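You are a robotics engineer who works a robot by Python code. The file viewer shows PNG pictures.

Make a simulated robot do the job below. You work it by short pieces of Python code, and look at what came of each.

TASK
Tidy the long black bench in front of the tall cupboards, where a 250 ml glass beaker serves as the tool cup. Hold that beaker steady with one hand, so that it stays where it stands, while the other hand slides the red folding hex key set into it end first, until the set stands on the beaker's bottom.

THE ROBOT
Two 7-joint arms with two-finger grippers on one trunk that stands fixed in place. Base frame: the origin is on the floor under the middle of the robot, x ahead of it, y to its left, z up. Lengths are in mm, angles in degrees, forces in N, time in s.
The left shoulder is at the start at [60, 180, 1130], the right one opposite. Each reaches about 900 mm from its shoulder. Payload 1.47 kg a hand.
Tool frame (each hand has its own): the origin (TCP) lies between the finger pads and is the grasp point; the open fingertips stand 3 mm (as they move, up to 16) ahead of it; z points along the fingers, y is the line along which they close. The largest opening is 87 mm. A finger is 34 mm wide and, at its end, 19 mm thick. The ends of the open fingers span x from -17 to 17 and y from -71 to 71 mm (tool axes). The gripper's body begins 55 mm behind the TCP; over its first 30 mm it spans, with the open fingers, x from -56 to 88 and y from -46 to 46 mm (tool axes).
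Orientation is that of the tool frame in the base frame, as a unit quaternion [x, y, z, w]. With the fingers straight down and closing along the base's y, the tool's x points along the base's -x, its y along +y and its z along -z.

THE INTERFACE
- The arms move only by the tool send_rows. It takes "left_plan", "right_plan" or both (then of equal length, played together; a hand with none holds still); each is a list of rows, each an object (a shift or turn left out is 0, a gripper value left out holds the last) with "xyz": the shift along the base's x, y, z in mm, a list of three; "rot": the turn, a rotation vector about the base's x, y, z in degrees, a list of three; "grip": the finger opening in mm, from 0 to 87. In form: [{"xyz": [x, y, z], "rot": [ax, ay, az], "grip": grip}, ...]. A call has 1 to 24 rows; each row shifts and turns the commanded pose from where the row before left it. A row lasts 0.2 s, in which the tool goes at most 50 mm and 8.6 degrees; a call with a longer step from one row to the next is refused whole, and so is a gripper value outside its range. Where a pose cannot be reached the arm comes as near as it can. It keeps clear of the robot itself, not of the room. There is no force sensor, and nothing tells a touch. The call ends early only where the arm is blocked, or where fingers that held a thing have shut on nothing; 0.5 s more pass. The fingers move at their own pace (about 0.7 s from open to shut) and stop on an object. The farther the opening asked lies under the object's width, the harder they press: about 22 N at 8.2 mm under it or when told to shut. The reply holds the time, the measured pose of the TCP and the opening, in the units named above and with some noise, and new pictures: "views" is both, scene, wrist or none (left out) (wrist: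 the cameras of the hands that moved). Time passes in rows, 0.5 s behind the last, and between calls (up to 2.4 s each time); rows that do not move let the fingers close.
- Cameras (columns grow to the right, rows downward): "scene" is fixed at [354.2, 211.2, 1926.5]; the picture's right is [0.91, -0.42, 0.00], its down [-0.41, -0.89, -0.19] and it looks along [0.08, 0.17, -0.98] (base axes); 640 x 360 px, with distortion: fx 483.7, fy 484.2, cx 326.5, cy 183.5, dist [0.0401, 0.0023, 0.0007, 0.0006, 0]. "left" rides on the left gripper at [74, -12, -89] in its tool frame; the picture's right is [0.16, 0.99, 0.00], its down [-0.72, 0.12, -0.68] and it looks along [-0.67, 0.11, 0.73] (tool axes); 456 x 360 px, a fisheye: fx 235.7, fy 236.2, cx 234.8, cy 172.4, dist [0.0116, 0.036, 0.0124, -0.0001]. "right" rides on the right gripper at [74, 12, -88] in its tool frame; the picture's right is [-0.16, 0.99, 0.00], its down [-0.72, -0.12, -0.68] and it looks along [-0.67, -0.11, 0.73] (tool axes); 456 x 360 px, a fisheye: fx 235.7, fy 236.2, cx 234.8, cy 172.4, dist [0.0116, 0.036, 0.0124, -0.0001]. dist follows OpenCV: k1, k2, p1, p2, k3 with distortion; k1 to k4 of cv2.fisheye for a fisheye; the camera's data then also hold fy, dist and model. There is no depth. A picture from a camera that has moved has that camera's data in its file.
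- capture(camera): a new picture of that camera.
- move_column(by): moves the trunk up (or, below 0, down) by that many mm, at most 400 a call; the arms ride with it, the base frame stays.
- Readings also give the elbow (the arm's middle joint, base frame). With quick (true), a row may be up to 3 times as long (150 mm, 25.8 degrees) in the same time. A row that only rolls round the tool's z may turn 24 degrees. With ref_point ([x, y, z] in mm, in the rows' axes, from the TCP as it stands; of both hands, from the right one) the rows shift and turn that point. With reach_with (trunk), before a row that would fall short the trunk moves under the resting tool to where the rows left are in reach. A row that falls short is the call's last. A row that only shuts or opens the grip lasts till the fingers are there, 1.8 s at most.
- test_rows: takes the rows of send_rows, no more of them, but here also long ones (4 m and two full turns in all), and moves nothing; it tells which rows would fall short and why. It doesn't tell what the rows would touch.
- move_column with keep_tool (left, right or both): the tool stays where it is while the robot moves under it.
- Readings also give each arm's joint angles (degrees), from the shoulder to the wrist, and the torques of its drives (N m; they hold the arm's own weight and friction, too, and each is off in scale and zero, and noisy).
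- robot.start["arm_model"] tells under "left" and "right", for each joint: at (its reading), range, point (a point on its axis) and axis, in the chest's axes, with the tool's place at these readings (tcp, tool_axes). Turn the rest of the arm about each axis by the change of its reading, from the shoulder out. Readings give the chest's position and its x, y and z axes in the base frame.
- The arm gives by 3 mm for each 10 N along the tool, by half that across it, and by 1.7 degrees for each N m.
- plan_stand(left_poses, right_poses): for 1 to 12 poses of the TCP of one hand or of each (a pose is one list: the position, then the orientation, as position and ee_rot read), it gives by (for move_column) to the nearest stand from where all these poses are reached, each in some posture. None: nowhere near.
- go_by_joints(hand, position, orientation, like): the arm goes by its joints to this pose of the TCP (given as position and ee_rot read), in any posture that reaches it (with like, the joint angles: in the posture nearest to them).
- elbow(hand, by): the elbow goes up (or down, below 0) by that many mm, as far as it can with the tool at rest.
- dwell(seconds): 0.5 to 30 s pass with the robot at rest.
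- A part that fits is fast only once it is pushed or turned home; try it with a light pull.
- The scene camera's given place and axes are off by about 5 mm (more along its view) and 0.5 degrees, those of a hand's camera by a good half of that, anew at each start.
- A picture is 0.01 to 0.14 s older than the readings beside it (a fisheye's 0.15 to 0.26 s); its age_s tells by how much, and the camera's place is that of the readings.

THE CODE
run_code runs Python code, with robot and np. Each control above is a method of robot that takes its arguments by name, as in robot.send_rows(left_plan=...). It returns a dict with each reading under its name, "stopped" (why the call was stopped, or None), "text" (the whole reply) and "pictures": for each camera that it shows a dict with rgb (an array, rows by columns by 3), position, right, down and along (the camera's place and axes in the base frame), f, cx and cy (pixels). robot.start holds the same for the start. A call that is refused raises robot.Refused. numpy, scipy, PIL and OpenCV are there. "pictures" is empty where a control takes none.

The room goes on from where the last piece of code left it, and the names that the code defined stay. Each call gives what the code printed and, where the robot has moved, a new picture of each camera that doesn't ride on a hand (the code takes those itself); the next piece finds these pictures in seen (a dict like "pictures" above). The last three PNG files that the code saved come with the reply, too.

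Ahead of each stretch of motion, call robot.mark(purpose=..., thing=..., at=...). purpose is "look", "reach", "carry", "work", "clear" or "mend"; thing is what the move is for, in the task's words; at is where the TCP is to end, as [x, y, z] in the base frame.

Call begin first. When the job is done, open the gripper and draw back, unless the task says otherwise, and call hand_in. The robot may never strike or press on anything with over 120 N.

Request:
begin()

```text
The code runs in /workdir/runs/start0.
t: 0.0
left_position: [439.5, 470.7, 1238.0]
left_ee_rot: [0.001, 1.0, 0.0, 0.002]
left_width: 86.7
left_joint angles: [22.9, 6.5, -1.5, 85.8, -18.4, 79.6, -22.3]
left_joint torques: [-2.61, -13.88, 5.19, -6.54, -0.21, -0.03, -0.31]
left_elbow: [133.3, 332.1, 1452.2]
right_position: [460.5, 66.4, 1300.7]
right_ee_rot: [-0.001, 1.0, 0.001, 0.001]
right_width: 86.8
right_joint angles: [-44.8, 27.5, -4.6, 77.3, -13.0, 88.6, 42.3]
right_joint torques: [-5.13, -14.22, 2.13, -8.65, -0.13, 0.08, -0.16]
right_elbow: [203.6, -153.3, 1461.6]
trunk travel left (down, up): [-130.0, 100.0]
chest position: [30.6, 0.6, 1130.5]
chest axes: [[1.0, 0.0, 0.0], [0.0, 1.0, 0.0], [0.0, 0.0, 1.0]]
at 0 s; pictures: scene
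```

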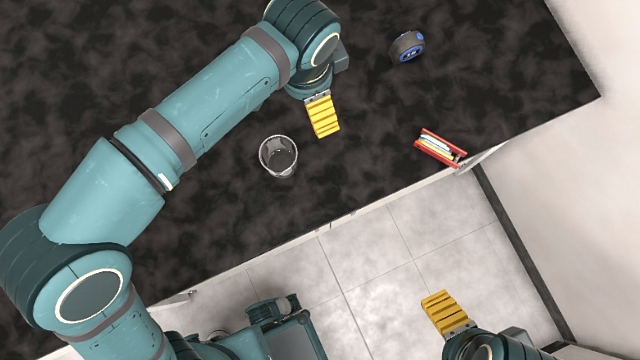

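```python
from PIL import Image
import json
print(robot.start.keys())
print(robot.start['text'])
print(json.dumps(robot.start['arm_model'],default=str))
P={}
for c in ['scene','left','right']:
    r=robot.capture(c)
    p=r['pictures'][c]; P[c]=p
    print(c,{k:v for k,v in p.items() if k!='rgb'})
    im=Image.fromarray(p['rgb']); im.resize((im.width*2,im.height*2),Image.LANCZOS).save(c+'.png')
```

```text
dict_keys(['stopped', 'text', 't', 'left_position', 'left_ee_rot', 'left_width', 'left_joint angles', 'left_joint torques', 'left_elbow', 'right_position', 'right_ee_rot', 'right_width', 'right_joint angles', 'right_joint torques', 'right_elbow', 'trunk travel left (down, up)', 'chest position', 'chest axes', 'pictures', 'arm_model'])
t: 0.0
left_position: [439.5, 470.7, 1238.0]
left_ee_rot: [0.001, 1.0, 0.0, 0.002]
left_width: 86.7
left_joint angles: [22.9, 6.5, -1.5, 85.8, -18.4, 79.6, -22.3]
left_joint torques: [-2.61, -13.88, 5.19, -6.54, -0.21, -0.03, -0.31]
left_elbow: [133.3, 332.1, 1452.2]
right_position: [460.5, 66.4, 1300.7]
right_ee_rot: [-0.001, 1.0, 0.001, 0.001]
right_width: 86.8
right_joint angles: [-44.8, 27.5, -4.6, 77.3, -13.0, 88.6, 42.3]
right_joint torques: [-5.13, -14.22, 2.13, -8.65, -0.13, 0.08, -0.16]
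right_elbow: [203.6, -153.3, 1461.6]
trunk travel left (down, up): [-130.0, 100.0]
chest position: [30.6, 0.6, 1130.5]
chest axes: [[1.0, 0.0, 0.0], [0.0, 1.0, 0.0], [0.0, 0.0, 1.0]]
{"left": {"at": [22.87, 6.49, -1.47, 85.83, -18.37, 79.59, -22.27], "range": [[-129.0, 129.0], [-84.0, 118.0], [-147.0, 147.0], [2.0, 147.0], [-164.0, 164.0], [-115.0, 115.0], [-172.0, 172.0]], "point": [[30.0, 122.9, -155.6], [30.0, 179.7, 0.0], [41.4, 221.4, 100.3], [101.9, 331.7, 325.0], [201.2, 385.2, 340.8], [409.2, 470.4, 299.9], [409.3, 470.4, 229.9]], "axis": [[0.0, 0.3429, 0.9394], [-0.3886, 0.8655, -0.316], [-0.1041, -0.382, -0.9183], [-0.412, 0.8569, -0.3097], [-0.9104, -0.3729, 0.1792], [-0.379, 0.9254, 0.0003], [-0.0014, -0.0009, 1.0]], "slides": [false, false, false, false, false, false, false], "tcp": [409.5, 470.5, 107.5], "tool_axes": [[-1.0, -0.0001, -0.0014], [-0.0001, 1.0, 0.0009], [0.0014, 0.0009, -1.0]]}, "right": {"at": [-44.79, 27.51, -4.65, 77.29, -12.99, 88.58, 42.27], "range": [[-129.0, 129.0], [-84.0, 118.0], [-147.0, 147.0], [2.0, 147.0], [-164.0, 164.0], [-115.0, 115.0], [-172.0, 172.0]], "point": [[30.0, -122.9, -155.6], [30.0, -179.7, 0.0], [65.8, -179.5, 103.2], [175.0, -153.3, 335.0], [260.9, -86.6, 368.8], [429.9, 67.0, 363.2], [429.9, 67.0, 293.2]], "axis": [[0.0, 0.3429, -0.9394], [-0.7046, 0.6666, 0.2433], [0.3278, 0.0015, 0.9448], [-0.6512, 0.7249, 0.2247], [0.7398, 0.6724, -0.0248], [-0.6726, 0.74, 0.0001], [-0.0001, 0.0, -1.0]], "slides": [false, false, false, false, false, false, false], "tcp": [429.9, 67.0, 170.8], "tool_axes": [[-1.0, 0.0, 0.0001], [0.0, 1.0, 0.0], [-0.0001, 0.0, -1.0]]}}
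Traceback (most recent call last):
  File "code1", line 9, in <module>
    r=robot.capture(c)
TypeError: Robot.__getattr__.<locals>.call() takes 0 positional arguments but 1 was given
at 0 s; pictures: none, as the robot has not moved
```

```python
P={}
for c in ['scene','left','right']:
    r=robot.capture(camera=c)
    p=r['pictures'][c]; P[c]=p
    print(c,{k:v for k,v in p.items() if k!='rgb'})
    im=Image.fromarray(p['rgb']); im.resize((im.width*2,im.height*2),Image.LANCZOS).save(c+'.png')
```

```text
scene {'position': array([ 354.2,  211.2, 1926.5]), 'right': array([ 0.9083, -0.4182,  0.    ]), 'down': array([-0.4107, -0.8919, -0.1894]), 'along': array([ 0.0792,  0.1721, -0.9819]), 'f': 483.7, 'cx': 326.5, 'cy': 183.5, 'fy': 484.2, 'dist': array([0.0401, 0.0023, 0.0007, 0.0006, 0.    ]), 'model': 'radial', 'age_s': 0.034}
left {'position': array([ 365.3,  458.8, 1326. ]), 'right': array([-0.1583,  0.9874,  0.0019]), 'down': array([0.7229, 0.1146, 0.6813]), 'along': array([ 0.6726,  0.1093, -0.732 ]), 'f': 235.7, 'cx': 234.8, 'cy': 172.4, 'fy': 236.2, 'dist': array([ 0.0116,  0.036 ,  0.0124, -0.0001]), 'model': 'fisheye', 'age_s': 0.203}
right {'position': array([ 386.1,   78.2, 1390. ]), 'right': array([ 1.578e-01,  9.874e-01, -2.000e-04]), 'down': array([ 0.7246, -0.1157,  0.6794]), 'along': array([ 0.6709, -0.1075, -0.7338]), 'f': 235.7, 'cx': 234.8, 'cy': 172.4, 'fy': 236.2, 'dist': array([ 0.0116,  0.036 ,  0.0124, -0.0001]), 'model': 'fisheye', 'age_s': 0.18}
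at 0 s; pictures: scene.png, left.png, right.png
```

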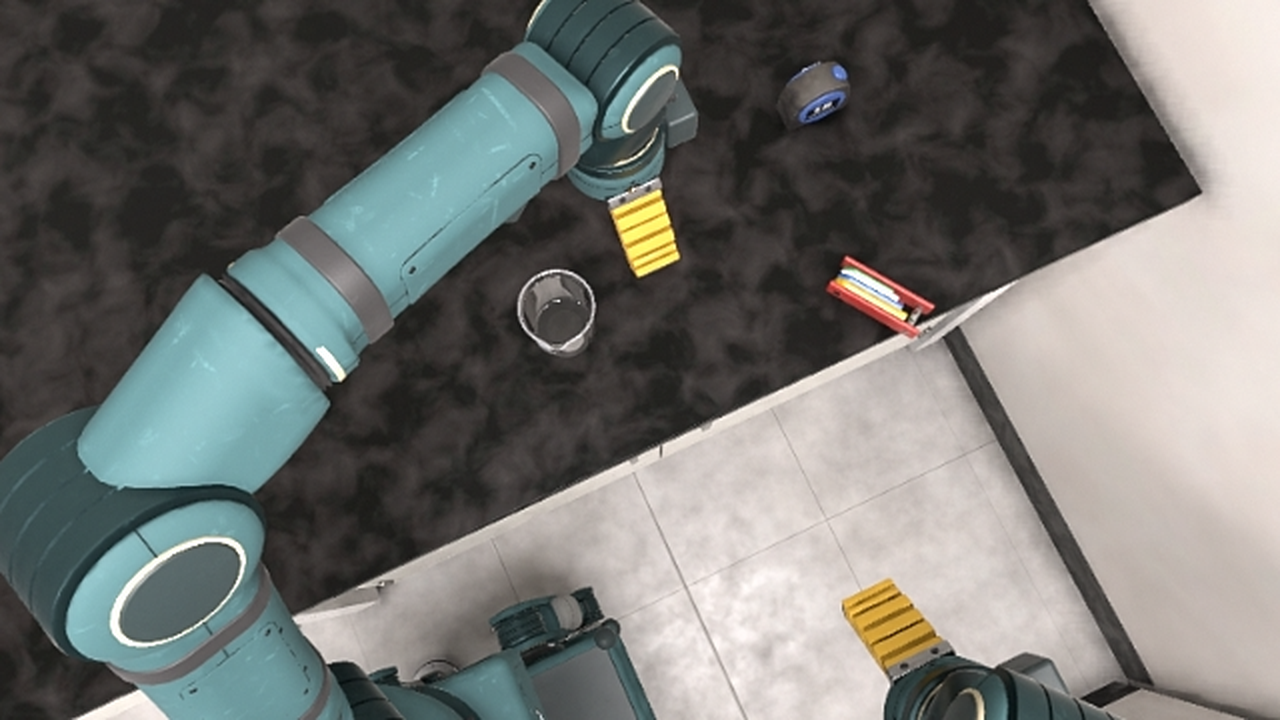

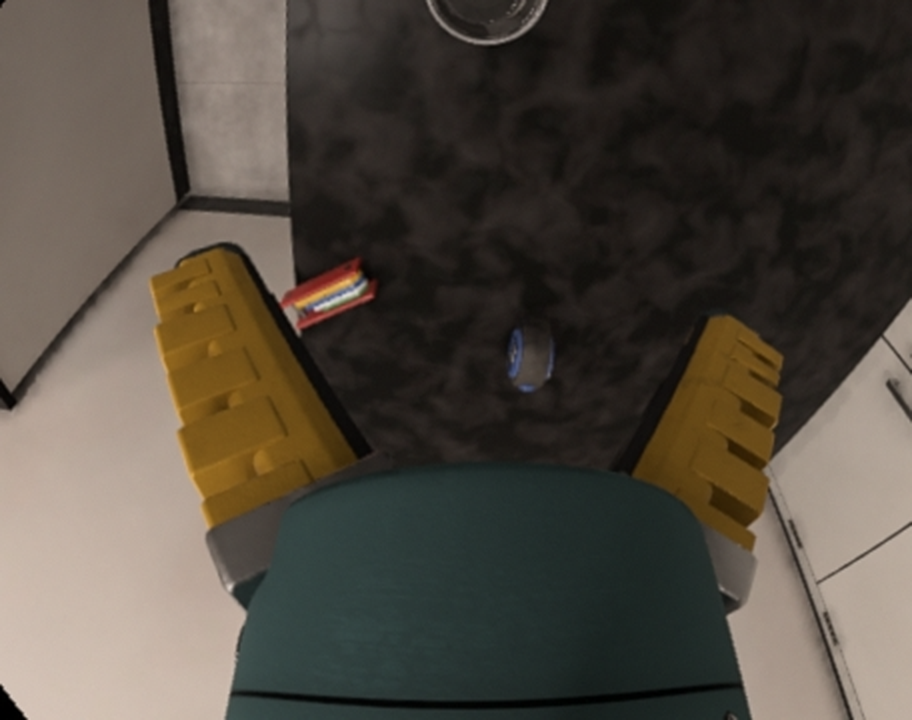

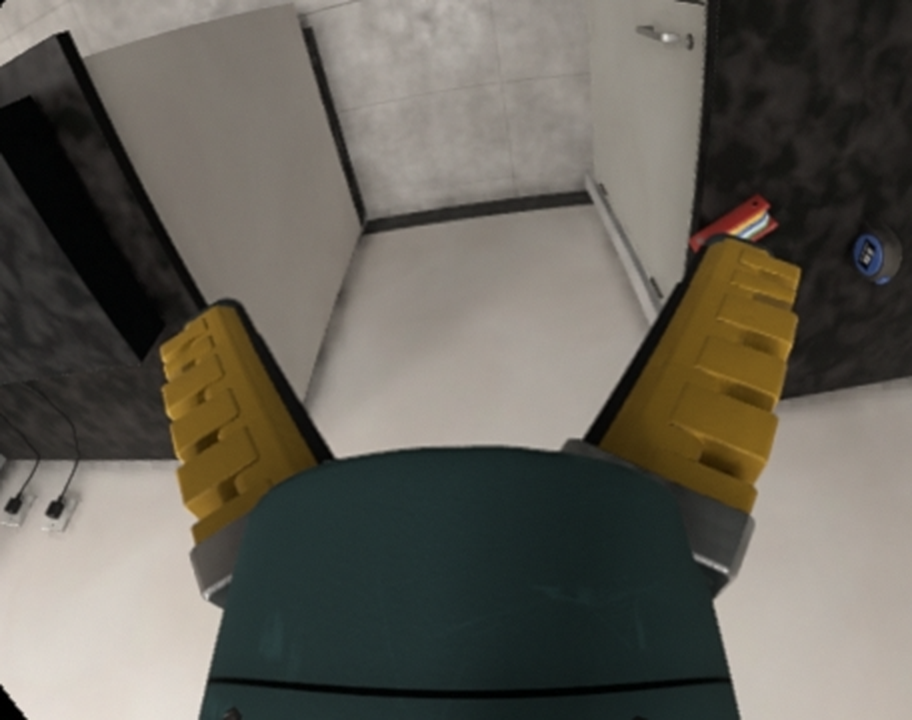

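```python
import cv2
from scipy.spatial.transform import Rotation as Ro
def K(p): return np.array([[p['f'],0,p['cx']],[0,p['fy'],p['cy']],[0,0,1]])
def Rc(p): return np.array([p['right'],p['down'],p['along']]).T
def ray(p,u,v):
    a=np.array([[[u,v]]],float)
    if p['model']=='fisheye': x=cv2.fisheye.undistortPoints(a,K(p),np.array(p['dist'],float))[0,0]
    else: x=cv2.undistortPoints(a,K(p),np.array(p['dist'],float))[0,0]
    d=Rc(p)@np.array([x[0],x[1],1]); return d/np.linalg.norm(d)
def onz(p,u,v,z):
    d=ray(p,u,v); return p['position']+d*(z-p['position'][2])/d[2]
def proj(p,X):
    X=np.atleast_2d(np.array(X,float)); c=(X-p['position'])@Rc(p)
    if p['model']=='fisheye':
        r=np.hypot(c[:,0],c[:,1])+1e-9; th=np.arctan2(r,c[:,2]); k=p['dist']
        td=th*(1+k[0]*th**2+k[1]*th**4+k[2]*th**6+k[3]*th**8)
        return np.c_[p['f']*td*c[:,0]/r+p['cx'],p['fy']*td*c[:,1]/r+p['cy']]
    return cv2.projectPoints(c.reshape(-1,1,3),np.zeros(3),np.zeros(3),K(p),np.array(p['dist'],float))[0].reshape(-1,2)
def tri(obs):
    A=np.zeros((3,3));b=np.zeros(3)
    for p,u,v in obs:
        d=ray(p,u,v);M=np.eye(3)-np.outer(d,d);A+=M;b+=M@p['position']
    X=np.linalg.solve(A,b)
    return X.round(1),[np.round(np.linalg.norm(np.cross(X-p['position'],ray(p,u,v))),1) for p,u,v in obs]
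from PIL import ImageDraw
def crop(p,box,s,name,pts=None,gamma=1.0,grid=10):
    a=(255*(p['rgb']/255.)**gamma).astype(np.uint8)
    im=Image.fromarray(a).crop(box); im=im.resize((im.width*s,im.height*s),Image.BICUBIC)
    d=ImageDraw.Draw(im)
    for x in range(-(-box[0]//grid)*grid,box[2],grid):
        X=(x-box[0]+.5)*s; d.line([X,0,X,6],fill=(0,255,0)); d.text((X+2,6),str(x),fill=(0,255,0))
    for y in range(-(-box[1]//grid)*grid,box[3],grid):
        Y=(y-box[1]+.5)*s; d.line([0,Y,6,Y],fill=(0,255,0)); d.text((8,Y-4),str(y),fill=(0,255,0))
    if pts is not None:
        for u,v in pts:
            X=(u-box[0]+.5)*s;Y=(v-box[1]+.5)*s; d.ellipse([X-1.5,Y-1.5,X+1.5,Y+1.5],fill=(0,255,255))
    im.save(name)
crop(P['scene'],(400,115,490,185),12,'a.png')
crop(P['left'],(125,115,205,180),12,'b.png',gamma=.7)
crop(P['right'],(330,85,410,140),12,'c.png',gamma=.7)
```

```text
at 0 s; pictures: a.png, b.png, c.png
```

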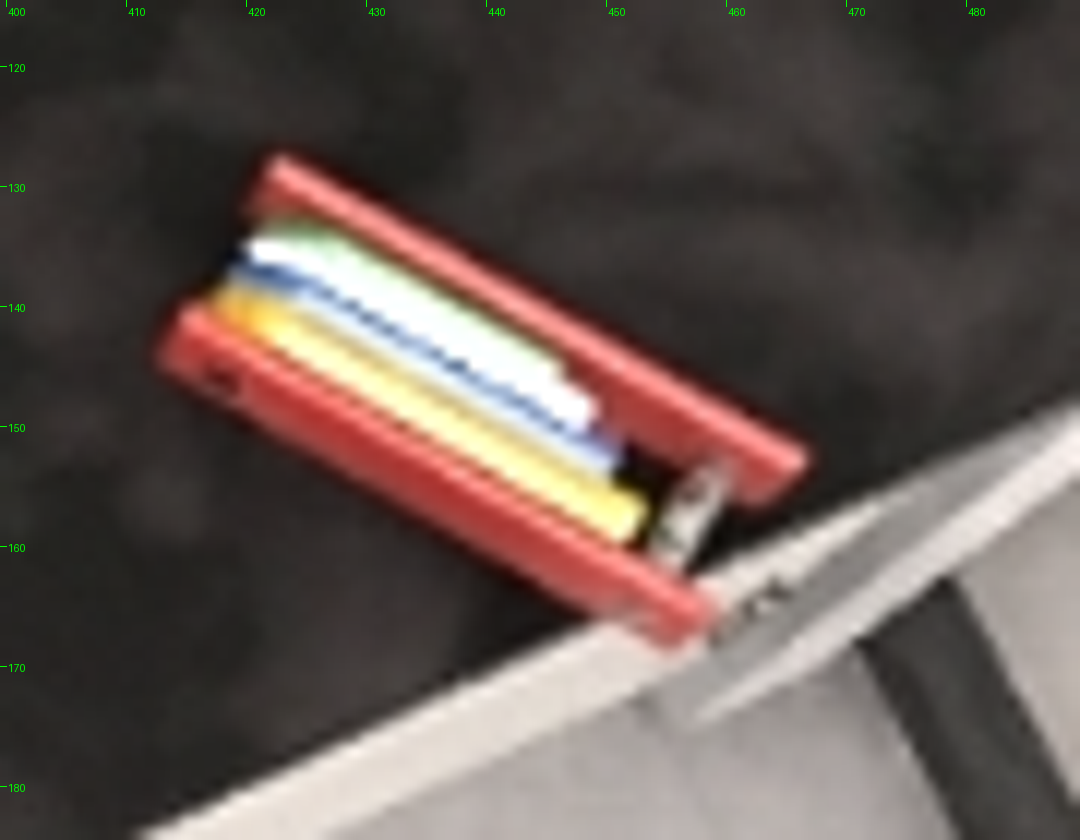

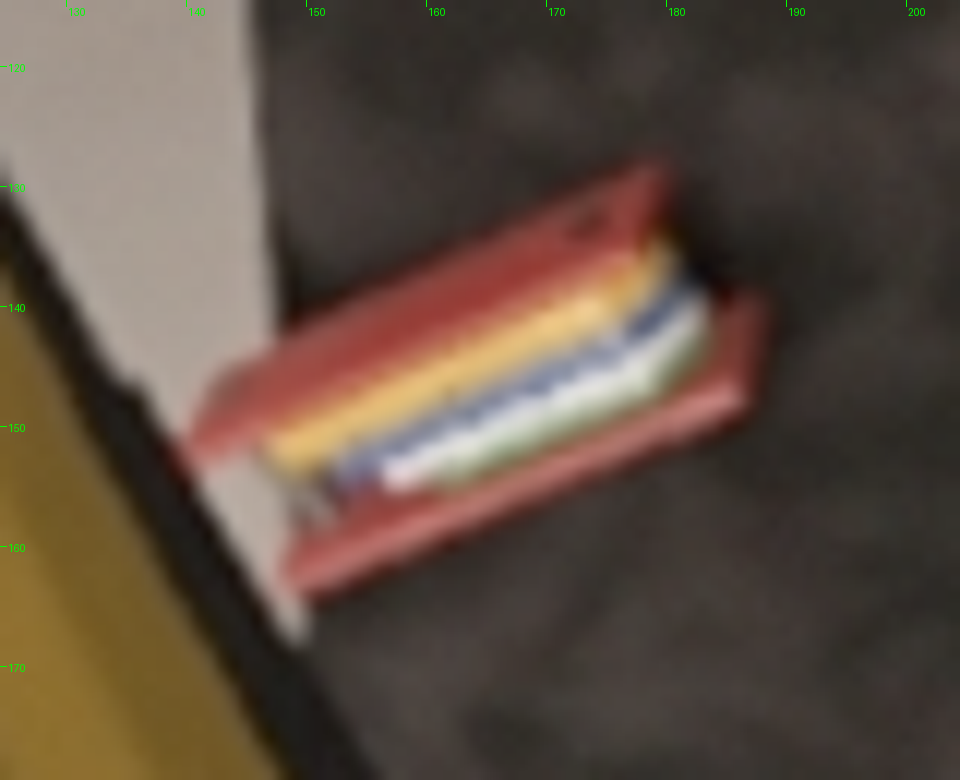

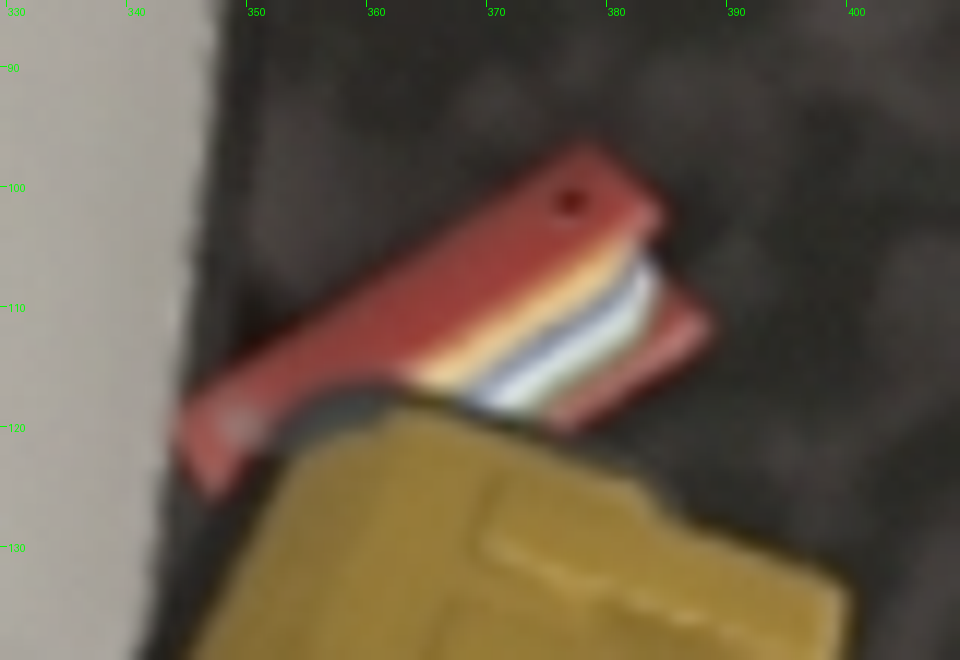

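```python
crop(P['scene'],(245,122,315,192),13,'a.png',gamma=.7)
crop(P['left'],(200,0,290,40),12,'b.png',gamma=.7)
crop(P['scene'],(380,20,440,80),12,'c.png',gamma=.7)
```

```text
at 0 s; pictures: a.png, b.png, c.png
```

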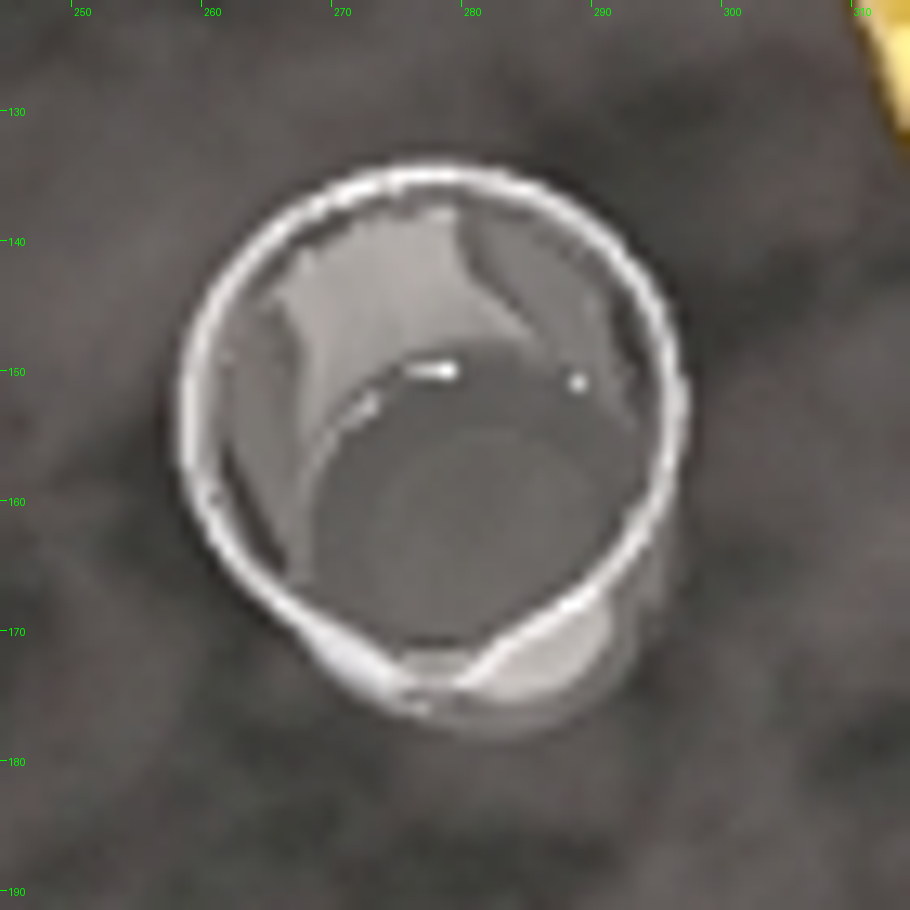

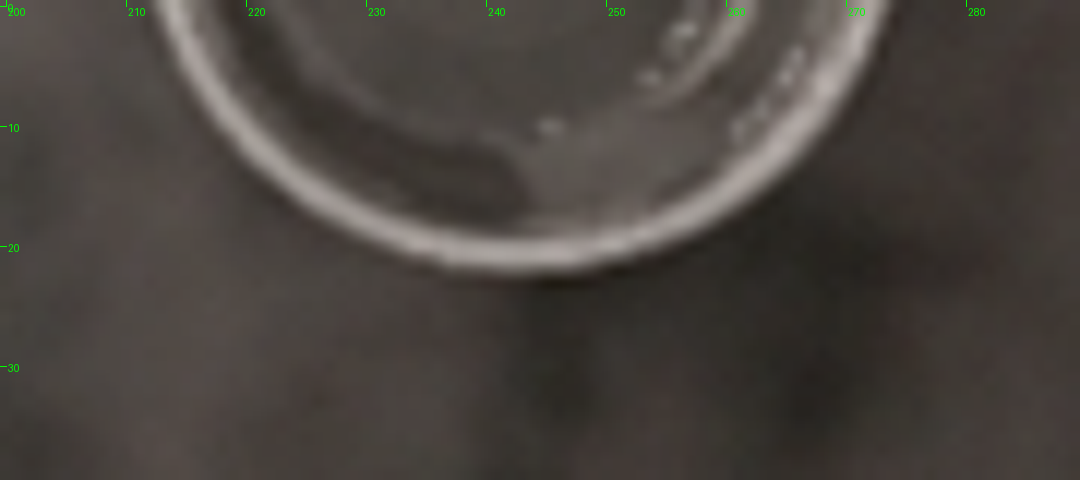

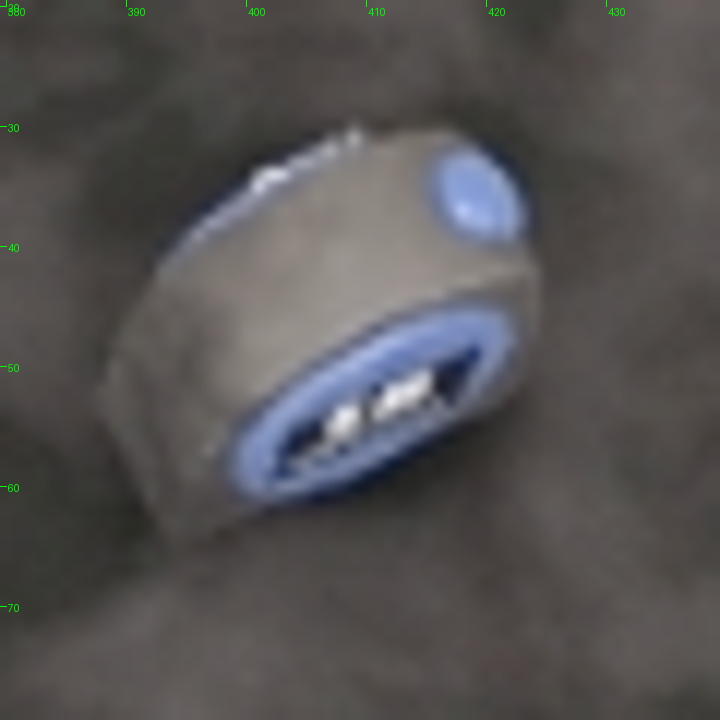

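```python
S,L,Rr=P['scene'],P['left'],P['right']
print('pivot',tri([(S,418,146),(L,173.3,133),(Rr,377,101.2)]))
print('far top A',tri([(S,422.5,127.5),(L,186.5,148),(Rr,388.7,111.5)]))
print('far top B',tri([(S,466.7,152.5),(L,149.5,164.3)]))
print('near bot A',tri([(S,412.5,144.5),(L,179.5,127.8),(Rr,378.5,96.3)]))
print('near top A',tri([(S,414.3,141),(Rr,384.7,102.3)]))
print('near top B',tri([(S,458.5,166.3),(L,140,152.5),(Rr,347,126)]))
print('near bot B',tri([(S,455.3,168.7),(Rr,343.8,120)]))
print('tape',tri([(S,410.5,53),(Rr,434,127.5),(L,257,177)]))
# rim
rimS=[(259,153),(260.5,146),(266,139),(272,136),(278,134.8),(285,136.3),(291,140.3),(295,146),(296.3,153),(294.5,161),(261,161),(264,165.5)]
rimL=[(213.7,0.5),(216,6),(220,11.3),(226,16),(234,19.5),(243,20.7),(252,19.4),(260,15.7),(266,10),(270,4.3),(271.7,0.5)]
def circ(X):
    X=np.array(X);A=np.c_[2*X[:,:2],np.ones(len(X))];s=np.linalg.lstsq(A,(X[:,:2]**2).sum(1),rcond=None)[0]
    r=np.sqrt(s[2]+s[0]**2+s[1]**2);return s[:2].round(1),round(r,1),np.std(np.linalg.norm(X[:,:2]-s[:2],axis=1)).round(2)
for z in [940,960,980,1000,1020]:
    print(z,circ([onz(S,u,v,z) for u,v in rimS]),circ([onz(L,u,v,z) for u,v in rimL]))
for z in [880,900,920]:
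    print(z,[onz(S,u,v,z).round() for u,v in [(600,96),(545,0),(420,179),(200,282),(150,305),(281.5,162.5)]],[onz(L,u,v,z).round() for u,v in [(145.5,120),(143,40)]],[onz(Rr,u,v,z).round() for u,v in [(347,95),(352,10)]])
```

```text
pivot (array([642.4, 377.6, 926.4]), [np.float64(3.8), np.float64(1.7), np.float64(4.3)])
far top A (array([665.3, 408. , 940.4]), [np.float64(3.5), np.float64(1.9), np.float64(5.0)])
far top B (array([729.1, 321.4, 936.7]), [np.float64(0.5), np.float64(0.5)])
near bot A (array([636.9, 388. , 912.9]), [np.float64(4.0), np.float64(1.6), np.float64(4.6)])
near top A (array([638.4, 391.2, 937.1]), [np.float64(2.7), np.float64(2.7)])
near top B (array([698.8, 301.7, 933.9]), [np.float64(2.4), np.float64(1.3), np.float64(2.3)])
near bot B (array([702.4, 305.6, 899.3]), [np.float64(2.4), np.float64(2.4)])
tape (array([715.5, 566.7, 949.7]), [np.float64(2.2), np.float64(3.4), np.float64(1.5)])
940 (array([368. , 486.5]), np.float64(39.2), np.float64(0.24)) (array([363.1, 470.8]), np.float64(44.8), np.float64(0.15))
960 (array([367.7, 480.9]), np.float64(38.4), np.float64(0.23)) (array([363.2, 470.2]), np.float64(42.5), np.float64(0.14))
980 (array([367.4, 475.3]), np.float64(37.6), np.float64(0.23)) (array([363.3, 469.6]), np.float64(40.1), np.float64(0.13))
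1000 (array([367.1, 469.7]), np.float64(36.8), np.float64(0.22)) (array([363.4, 468.9]), np.float64(37.8), np.float64(0.13))
1020 (array([366.9, 464.2]), np.float64(36.0), np.float64(0.22)) (array([363.5, 468.3]), np.float64(35.5), np.float64(0.12))
880 [array([1081.,  320.,  880.]), array([1086.,  578.,  880.]), array([630., 318., 880.]), array([107., 314., 880.]), array([ -4., 315., 880.]), array([368., 480., 880.])] [array([648., 301., 880.]), array([468., 302., 880.])] [array([640., 317., 880.]), array([438., 316., 880.])]
900 [array([1067.,  317.,  900.]), array([1072.,  571.,  900.]), array([625., 316., 900.]), array([112., 312., 900.]), array([  3., 313., 900.]), array([367., 474., 900.])] [array([635., 308., 900.]), array([463., 309., 900.])] [array([630., 308., 900.]), array([436., 307., 900.])]
920 [array([1053.,  315.,  920.]), array([1058.,  564.,  920.]), array([619., 314., 920.]), array([117., 310., 920.]), array([ 10., 311., 920.]), array([367., 469., 920.])] [array([622., 315., 920.]), array([459., 316., 920.])] [array([620., 298., 920.]), array([434., 297., 920.])]
at 0 s; pictures: none, as the robot has not moved
```

```python
crop(S,(405,275,560,360),7,'a.png',gamma=.8)
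crop(S,(270,20,370,150),7,'b.png',gamma=.8)
crop(L,(60,105,210,300),5,'c.png',gamma=.5)
def Rtool(z,x):
    z=np.array(z,float);z/=np.linalg.norm(z);x=np.array(x,float);x-=z*(x@z);x/=np.linalg.norm(x)
    return Ro.from_matrix(np.c_[x,np.cross(z,x),z])
st=robot.start
def pose(r,h): return np.array(r[h+'_position'],float),Ro.from_quat(r[h+'_ee_rot'])
def row(p0,R0,p1,R1,g=None):
    d={'xyz':[float(v) for v in np.array(p1)-np.array(p0)],'rot':[float(v) for v in (R1*R0.inv()).as_rotvec(degrees=True)]}
    if g is not None: d['grip']=float(g)
    return d
pl,Rl=pose(st,'left');pr,Rr0=pose(st,'right')
th=np.radians(10)
Rb=Rtool([0,np.cos(th),-np.sin(th)],[0,0,1])
r=robot.test_rows(right_plan=[row(pr,Rr0,[365,370,990],Rb),row([365,370,990],Rb,[365,469,968],Rb)]);print(r['text'])
d=np.array([.577,-.817,0])
Rg=Rtool([0,0,-1],d);Ri=Rtool(d,[0,0,1])
W=[(pl,Rl),([716,308,1020],Rg),([716,308,927],Rg),([655,395,1140],Ri),([365,469,1140],Ri),([365,469,1025],Ri)]
r=robot.test_rows(left_plan=[row(*W[i],*W[i+1]) for i in range(len(W)-1)]);print(r['text']);print(r.keys())
```

```text
every row is in reach
every row is in reach
dict_keys(['stopped', 'text', 'every row is in reach', 'pictures'])
at 0 s; pictures: scene, a.png, b.png, c.png
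```

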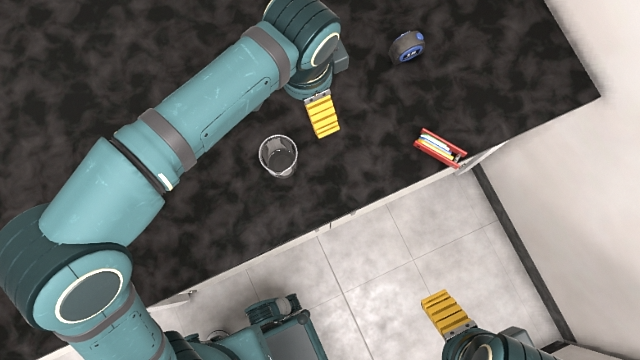

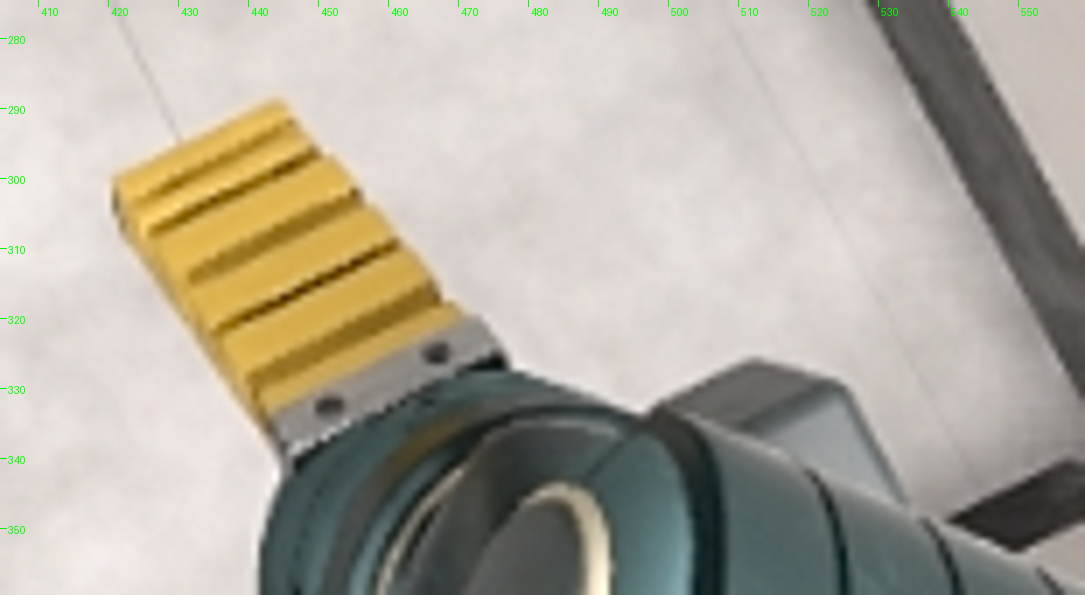

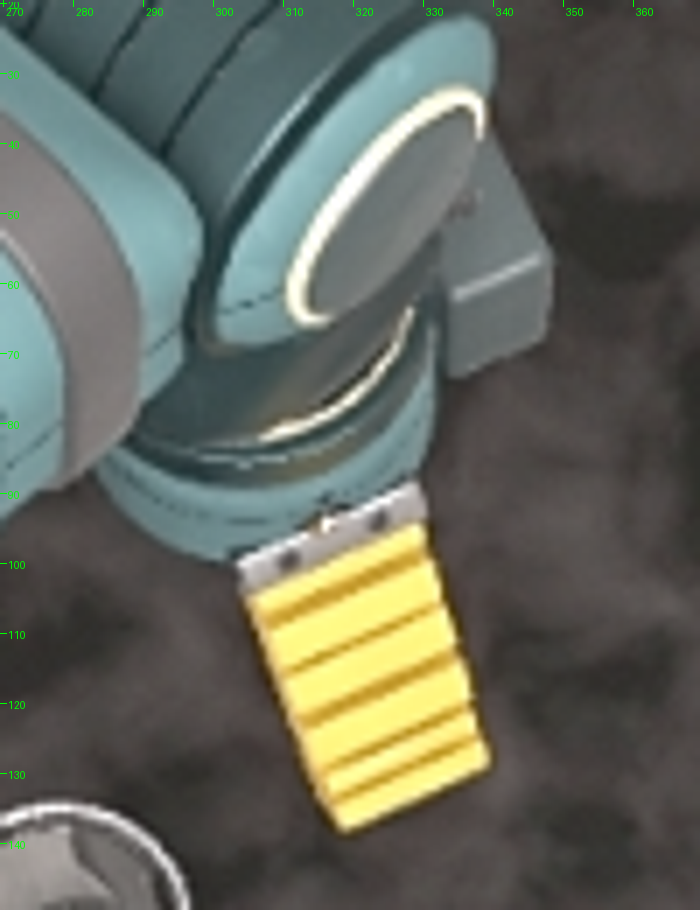

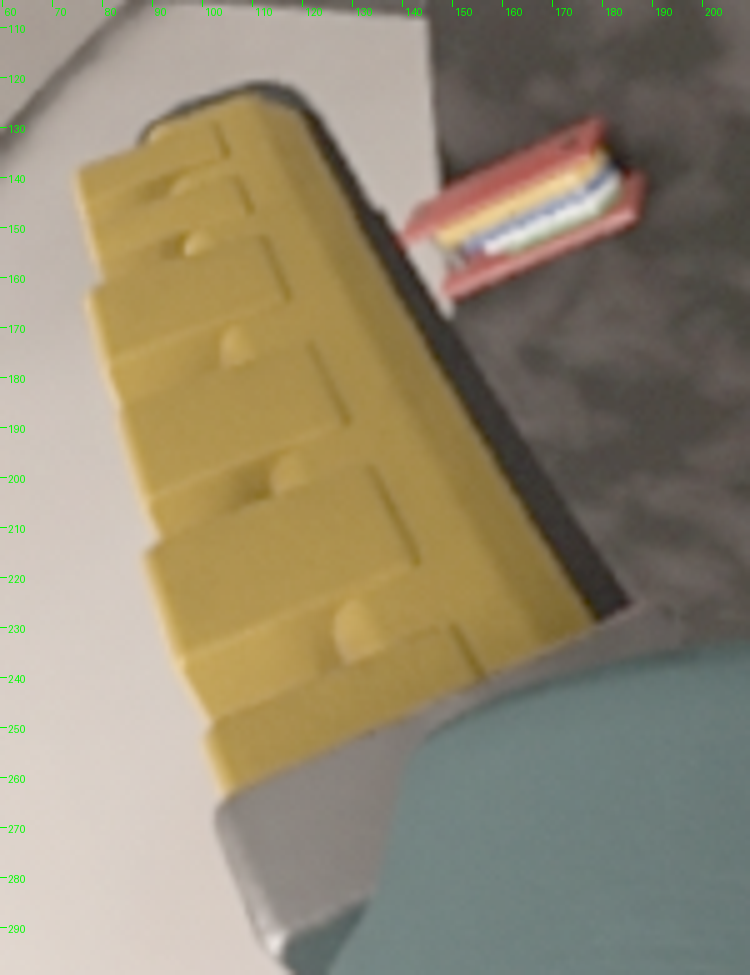

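```python
def intool(p,pos,R):
    q=dict(p);q['position']=R.inv().apply(p['position']-pos)
    for k in ['right','down','along']: q[k]=R.inv().apply(p[k])
    return q
def onx(q,u,v,x):
    d=ray(q,u,v);return (q['position']+d*(x-q['position'][0])/d[0]).round(1)
Lt=intool(L,pl,Rl);print(Lt['position'],Lt['along'])
for n,(u,v) in dict(rib_tip_out=(74.5,138),rib_tip_in=(103,128.5),rib3_out=(76,163.5),rib3_in=(112.5,151.5),rib5_out=(88,215),rib5_in=(133.5,197),rib6_out=(100.5,250),rib6_in=(149,229),base_in=(157,240),base_out=(105.5,263.5)).items(): print(n,onx(Lt,u,v,17))
for n,(u,v) in dict(y_tip=(110,124),y_base=(168,235),y2_tip=(119,128),y2_base=(178.5,229),pad_tip=(119,123.5),pad_mid=(136,147.5),pad_base=(186,225),tip_out=(87,131)).items(): print(n,[onx(Lt,u,v,x) for x in (17,14,10,0,-10)])
crop(L,(295,145,405,310),6,'c.png',gamma=.5)
crop(Rr,(275,105,415,305),5,'b.png',gamma=.5)
for pt in [(317.5,138),(339.5,128)]: print(onz(S,*pt,1242).round(1))
for pt in [(420.5,300),(444,288.5)]: print(onz(S,*pt,1305).round(1))
```

```text
[ 73.82345988 -12.04802346 -88.29604692] [-0.66944669  0.11064205  0.73468409]
rib_tip_out [ 17.  -71.  -16.3]
rib_tip_in [ 17.  -61.   -7.7]
rib3_out [ 17.  -61.8 -31.2]
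rib3_in [ 17.  -50.1 -22.3]
rib5_out [ 17.  -46.9 -52.1]
rib5_in [ 17.  -34.7 -42.7]
rib6_out [ 17.  -38.8 -62.4]
rib6_in [ 17.  -27.1 -53.4]
base_in [ 17.  -24.1 -56.6]
base_out [ 17.  -36.2 -65.9]
y_tip [array([ 17. , -59.3,  -3.7]), array([ 14. , -61.8,   0.8]), array([ 10. , -65.1,   6.7]), array([  0. , -73.4,  21.6]), array([-10. , -81.7,  36.5])]
y_base [array([ 17. , -21.4, -54.5]), array([ 14. , -21.9, -52.7]), array([ 10. , -22.5, -50.3]), array([  0. , -24.2, -44.4]), array([-10. , -25.8, -38.4])]
y2_tip [array([ 17. , -53.7,  -6.2]), array([ 14. , -55.9,  -1.9]), array([ 10. , -58.8,   3.9]), array([  0. , -66.2,  18.3]), array([-10. , -73.5,  32.8])]
y2_base [array([ 17. , -18.8, -52.1]), array([ 14. , -19.1, -50.2]), array([ 10. , -19.6, -47.6]), array([  0. , -20.8, -41.3]), array([-10. , -22. , -34.9])]
pad_tip [array([ 17. , -55.2,  -2.7]), array([ 14. , -57.4,   1.8]), array([ 10. , -60.5,   7.9]), array([  0. , -68.1,  22.9]), array([-10. , -75.7,  38. ])]
pad_mid [array([ 17. , -41.5, -18.4]), array([ 14. , -43.1, -14.7]), array([ 10. , -45.2,  -9.7]), array([  0. , -50.4,   2.6]), array([-10. , -55.5,  14.9])]
pad_base [array([ 17. , -16.8, -50.4]), array([ 14. , -17.1, -48.4]), array([ 10. , -17.4, -45.8]), array([  0. , -18.3, -39.1]), array([-10. , -19.1, -32.5])]
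tip_out [array([ 17. , -67.7, -10.6]), array([ 14. , -70.7,  -6.5]), array([ 10. , -74.6,  -1. ]), array([  0. , -84.4,  12.7]), array([-10. , -94.2,  26.3])]
[ 425.8  398.4 1242. ]
[ 461.6  398.7 1242. ]
[ 448.9  137.2 1305. ]
[ 481.9  137.4 1305. ]
at 0 s; pictures: c.png, b.png
```

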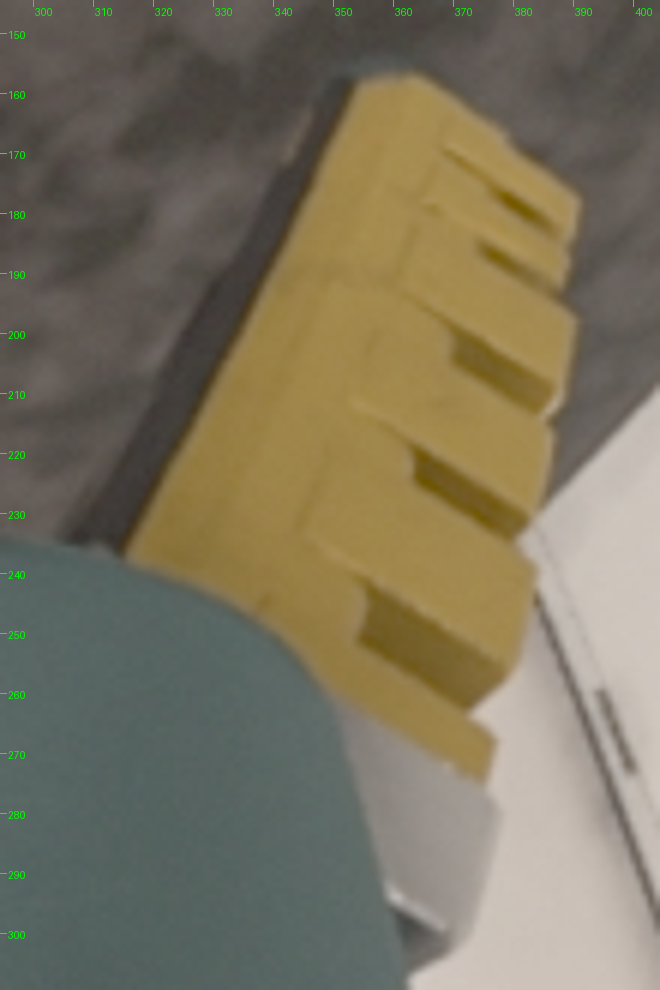

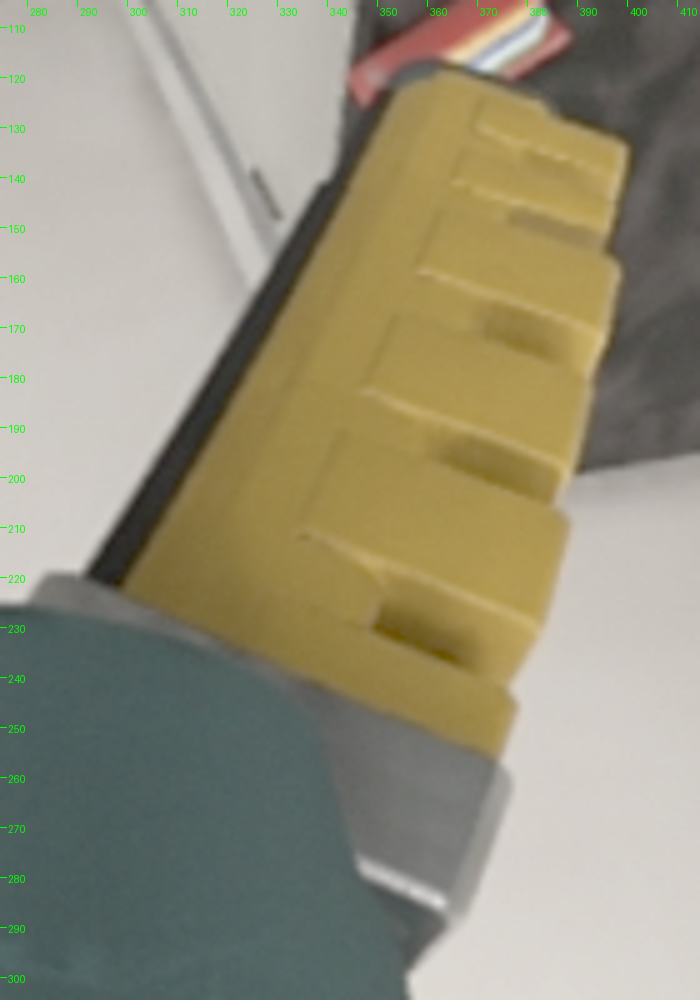

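```python
Sl=intool(S,pl+[2.7,-2,0],Rl);Sr=intool(S,pr+[2.7,0,0],Rr0)
Sm=dict(Sr)
for k in ['position','right','down','along']: Sm[k]=Sr[k]*[1,-1,1]
print('box low',tri([(Sl,347,68),(Sm,512,326)]),'box top',tri([(Sl,348,56),(Sm,525,329)]))
AM=robot.start['arm_model'];chest=np.array(st['chest position'])
def fk(h,q,chest=chest):
    m=AM[h];R=np.eye(3);t=np.zeros(3);pts=[];ax=[]
    for i in range(7):
        p=np.array(m['point'][i]);a=np.array(m['axis'][i]);a=a/np.linalg.norm(a)
        pts.append(R@p+t+chest);ax.append(R@a)
        Ri=Ro.from_rotvec(a*np.radians(q[i]-m['at'][i])).as_matrix()
        t=R@(p-Ri@p)+t;R=R@Ri
    return R@np.array(m['tcp'])+t+chest,Ro.from_matrix(R@np.array(m['tool_axes']).T),np.array(pts),np.array(ax)
def ik(h,q,p,R):
    q=np.array(q,float);rg=np.array(AM[h]['range'])
    for _ in range(60):
        tp,tR,pts,ax=fk(h,q);e=np.r_[(p-tp)/300,(R*tR.inv()).as_rotvec()]
        if np.linalg.norm(e)<1e-4:break
        J=np.r_[np.cross(ax,tp-pts).T/300,ax.T]
        q=np.clip(q+np.degrees(J.T@np.linalg.solve(J@J.T+1e-4*np.eye(6),e)),rg[:,0],rg[:,1])
    return q
def prof(n,ramp=3):
    v=np.minimum(1,np.minimum(np.arange(n)+.7,n-np.arange(n)-.3)/ramp);return np.cumsum(v)/v.sum()
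def slerp(R0,R1,s): return Ro.from_rotvec((R1*R0.inv()).as_rotvec()*s)*R0
def bez(Ps,s):
    Ps=[np.array(p,float) for p in Ps]
    while len(Ps)>1: Ps=[a*(1-s)+b*s for a,b in zip(Ps,Ps[1:])]
    return Ps[0]
def rows(W,G=None):
    out=[row(*W[i],*W[i+1],None if G is None else G[i]) for i in range(len(W)-1)]
    print('max step',max(np.linalg.norm(r['xyz']) for r in out).round(1),max(np.linalg.norm(r['rot']) for r in out).round(2))
    return out
th=np.radians(4);Rb=Rtool([0,np.cos(th),-np.sin(th)],[0,0,1])
n=19;ss=prof(n)
pL1=np.array([713.,310,997]);pR1=np.array([363.5,385,986])
WL=[(pl,Rl)]+[(bez([pl,[690,322,1150],pL1],s),slerp(Rl,Rg,s)) for s in ss]
WR=[(pr,Rr0)]+[(bez([pr,[375,215,1020],pR1],s),slerp(Rr0,Rb,s)) for s in ss]
def segd(A,B):
    f=lambda X:np.concatenate([np.linspace(a,b,12) for a,b in zip(X,X[1:])])
    return np.linalg.norm(f(A)[:,None]-f(B)[None],axis=2).min()
ql=st['left_joint angles'];qr=st['right_joint angles']
for a,b in zip(WL,WR):
    ql=ik('left',ql,*a);qr=ik('right',qr,*b);A=fk('left',ql);B=fk('right',qr)
    print(ql.round(),A[2][3].round(),'|',qr.round(),B[2][3].round(),B[2][5].round(),round(segd(list(A[2][1:])+[A[0]],list(B[2][1:])+[B[0]])))
GL=[None]*6+[58]+[None]*(n-7)
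rl=rows(WL,GL);rr=rows(WR)
print(robot.test_rows(left_plan=rl,right_plan=rr)['text'])
```

```text
box low (array([-57.9,  -9.7, -56. ]), [np.float64(0.4), np.float64(0.4)]) box top (array([-56.7, -11.5, -97.7]), [np.float64(0.2), np.float64(0.2)])
[ 23.   6.  -1.  86. -18.  79. -22.] [ 131.  332. 1456.] | [-45.  27.  -5.  78. -13.  88.  42.] [ 205. -154. 1466.] [ 460.   66. 1493.] 359
[ 22.   7.  -1.  86. -18.  79. -20.] [ 136.  333. 1454.] | [-44.  27.  -5.  79. -12.  87.  43.] [ 206. -154. 1465.] [ 461.   67. 1485.] 359
[ 21.   9.  -1.  85. -19.  79. -13.] [ 149.  334. 1451.] | [-44.  28.  -4.  82.  -9.  84.  46.] [ 209. -154. 1464.] [ 462.   69. 1466.] 359
[ 19.  12.  -0.  83. -19.  78.  -4.] [ 169.  335. 1444.] | [-43.  29.  -4.  86.  -4.  79.  49.] [ 214. -152. 1462.] [ 465.   73. 1435.] 343
[ 17.  16.  -0.  81. -19.  78.   7.] [ 192.  334. 1436.] | [-42.  30.  -3.  90.   1.  73.  51.] [ 221. -150. 1458.] [ 466.   76. 1400.] 320
[ 14.  20.  -1.  78. -20.  77.  17.] [ 214.  331. 1427.] | [-40.  31.  -2.  93.   7.  67.  53.] [ 231. -147. 1453.] [ 467.   79. 1366.] 299
[ 12.  23.  -2.  76. -19.  77.  26.] [ 236.  326. 1417.] | [-38.  33.  -1.  96.  13.  61.  54.] [ 241. -143. 1447.] [ 466.   82. 1332.] 285
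[ 10.  27.  -3.  73. -19.  76.  35.] [ 256.  321. 1406.] | [-36.  35.   1.  99.  19.  56.  53.] [ 254. -139. 1439.] [ 465.   85. 1298.] 277
[  9.  31.  -4.  70. -18.  76.  43.] [ 276.  314. 1394.] | [-34.  38.   3. 102.  26.  50.  52.] [ 269. -135. 1428.] [ 462.   89. 1264.] 275
[  7.  34.  -5.  67. -18.  75.  51.] [ 294.  307. 1382.] | [-31.  41.   7. 104.  33.  45.  49.] [ 286. -133. 1415.] [ 457.   93. 1231.] 277
[  6.  38.  -6.  64. -16.  75.  59.] [ 311.  300. 1370.] | [-28.  44.  11. 105.  40.  39.  46.] [ 305. -131. 1399.] [ 451.   99. 1199.] 269
[  5.  41.  -8.  61. -15.  75.  67.] [ 326.  292. 1356.] | [-24.  48.  16. 107.  48.  34.  41.] [ 327. -132. 1378.] [ 444.  105. 1168.] 262
[  4.  44.  -9.  59. -14.  74.  75.] [ 339.  285. 1343.] | [-19.  53.  22. 107.  56.  28.  35.] [ 351. -136. 1350.] [ 435.  113. 1138.] 257
[  3.  47. -10.  56. -13.  74.  82.] [ 351.  279. 1329.] | [-14.  59.  30. 108.  64.  22.  27.] [ 377. -143. 1311.] [ 425.  123. 1109.] 252
[  3.  50. -12.  54. -11.  73.  90.] [ 362.  273. 1316.] | [ -7.  68.  39. 108.  73.  14.  16.] [ 404. -156. 1255.] [ 414.  134. 1082.] 249
[  3.  53. -13.  52. -10.  73.  97.] [ 371.  268. 1303.] | [  7.  89.  60. 107.  80.  -6.  -4.] [ 426. -185. 1116.] [ 402.  147. 1056.] 247
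[  2.  55. -14.  51.  -9.  72. 104.] [ 379.  263. 1291.] | [ 11. 105.  69. 106.  62. -16.   4.] [ 408. -175. 1016.] [ 388.  163. 1033.] 247
[  2.  57. -15.  50.  -7.  71. 111.] [ 385.  260. 1280.] | [ 13. 116.  74. 104.  52. -20.   8.] [ 383. -156.  960.] [ 375.  178. 1014.] 247
[  2.  58. -16.  49.  -7.  70. 115.] [ 388.  258. 1274.] | [ 12. 118.  74. 103.  40. -18.  20.] [ 378. -145.  951.] [ 367.  188. 1004.] 247
[  2.  59. -16.  49.  -6.  70. 117.] [ 389.  257. 1272.] | [ 11. 118.  73. 102.  33. -17.  28.] [ 378. -141.  952.] [ 364.  193. 1000.] 248
max step 33.3 7.64
max step 36.6 7.18
every row is in reach
at 0 s; pictures: scene
```

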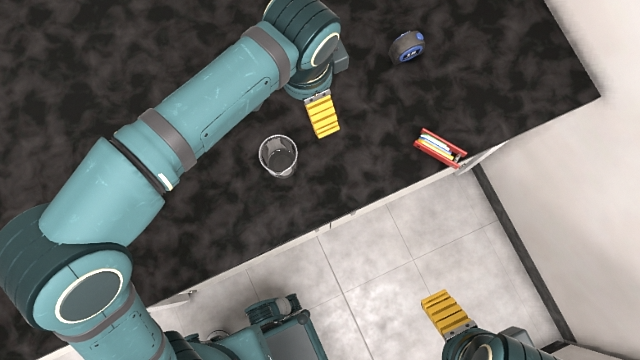

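```python
q0=np.array(st['right_joint angles'])
for seed in ([-45,60,0,90,-30,-55,-20],[-35,60,15,90,-30,-55,-20],[-25,60,25,90,-20,-45,-20]):
    q1=ik('right',seed,pR1,Rb);F=fk('right',q1);print(q1.round(),F[2][3].round(),F[0].round())
for seed in ([-45,60,0,90,-30,-55,120],[-35,60,15,90,-30,-55,120],[-25,60,25,90,-20,-45,120]):
    q1=ik('right',seed,pR1,Rb);F=fk('right',q1);print(q1.round(),F[2][3].round(),F[0].round())
q1=ik('right',[-35,60,15,90,-30,-55,120],pR1,Rb)
WR=[(pr,Rr0)]+[fk('right',q0+(q1-q0)*s)[:2] for s in ss]
ql=st['left_joint angles'];qr=q0
for a,b in zip(WL,WR):
    ql=ik('left',ql,*a);qr=ik('right',qr,*b);A=fk('left',ql);B=fk('right',qr)
    print(b[0].round(),qr.round(),B[2][3].round(),B[2][5].round(),round(segd(list(A[2][1:])+[A[0]],list(B[2][1:])+[B[0]])))
rr=rows(WR)
print(robot.test_rows(left_plan=rl,right_plan=rr)['text'])
```

```text
[ -80.   84.  -40.  102.  -27.  -86. -143.] [ 151.  152. 1259.] [363. 385. 986.]
[ -73.   80.  -33.  102.  -32.  -81. -151.] [ 186.  130. 1280.] [363. 385. 986.]
[ -73.   79.  -32.  102.  -32.  -81. -151.] [ 188.  129. 1281.] [363. 385. 986.]
[-29.  74.  19. 102. -52. -49. 171.] [ 370.  -29. 1255.] [363. 385. 986.]
[-21.  78.  28. 102. -53. -41. 163.] [ 394.  -59. 1223.] [363. 385. 986.]
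[-13.  83.  38. 102. -52. -34. 154.] [ 411.  -87. 1182.] [363. 385. 986.]
[ 460.   66. 1301.] [-45.  27.  -5.  78. -13.  88.  42.] [ 205. -154. 1466.] [ 460.   66. 1493.] 359
[ 465.   73. 1294.] [-45.  28.  -5.  78. -13.  87.  44.] [ 208. -149. 1464.] [ 462.   73. 1486.] 359
[ 478.   87. 1275.] [-45.  30.  -6.  79. -14.  82.  47.] [ 214. -140. 1461.] [ 468.   83. 1467.] 354
[ 495.  108. 1245.] [-46.  33.  -7.  80. -14.  75.  53.] [ 223. -126. 1454.] [ 474.  100. 1436.] 324
[ 511.  131. 1212.] [-46.  36.  -8.  81. -14.  66.  59.] [ 232. -110. 1446.] [ 480.  116. 1401.] 293
[ 523.  155. 1179.] [-47.  39.  -9.  83. -14.  58.  64.] [ 241.  -95. 1437.] [ 484.  130. 1366.] 257
[ 532.  179. 1148.] [-47.  42.  -9.  85. -13.  49.  69.] [ 250.  -81. 1428.] [ 485.  142. 1331.] 223
[ 536.  203. 1117.] [-47.  45.  -9.  86. -11.  41.  73.] [ 259.  -68. 1417.] [ 485.  153. 1295.] 195
[ 536.  227. 1088.] [-46.  48.  -8.  88.  -8.  33.  77.] [ 269.  -57. 1406.] [ 482.  162. 1261.] 175
[ 531.  250. 1061.] [-45.  51.  -6.  89.  -5.  25.  79.] [ 280.  -49. 1393.] [ 478.  169. 1227.] 166
[ 522.  273. 1036.] [-42.  53.  -2.  91.  -1.  17.  80.] [ 295.  -47. 1378.] [ 471.  176. 1194.] 169
[ 508.  295. 1015.] [-38.  56.   5.  92.   3.  10.  80.] [ 314.  -50. 1360.] [ 462.  181. 1162.] 182
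[491. 316. 998.] [-32.  60.  13.  94.   5.   3.  79.] [ 339.  -61. 1336.] [ 451.  185. 1132.] 203
[472. 335. 985.] [-24.  64.  23.  95.   6.  -3.  79.] [ 367.  -76. 1303.] [ 439.  188. 1104.] 228
[449. 352. 976.] [-17.  71.  34.  97.   4.  -8.  79.] [ 393.  -94. 1258.] [ 425.  190. 1078.] 240
[426. 365. 973.] [-10.  79.  43.  98.   1. -12.  79.] [ 413. -112. 1202.] [ 410.  192. 1054.] 245
[402. 376. 974.] [ -4.  88.  52. 100.  -2. -14.  80.] [ 423. -127. 1139.] [ 393.  192. 1032.] 247
[381. 382. 979.] [  2.  97.  58. 101.  -6. -14.  81.] [ 420. -136. 1077.] [ 378.  193. 1014.] 248
[369. 384. 984.] [  5. 103.  62. 102.  -8. -14.  82.] [ 413. -140. 1038.] [ 368.  193. 1003.] 248
[363. 385. 986.] [  6. 106.  63. 102.  -9. -14.  82.] [ 408. -141. 1022.] [363. 193. 999.] 248
max step 43.6 11.8
every row is in reach
at 0 s; pictures: scene
```

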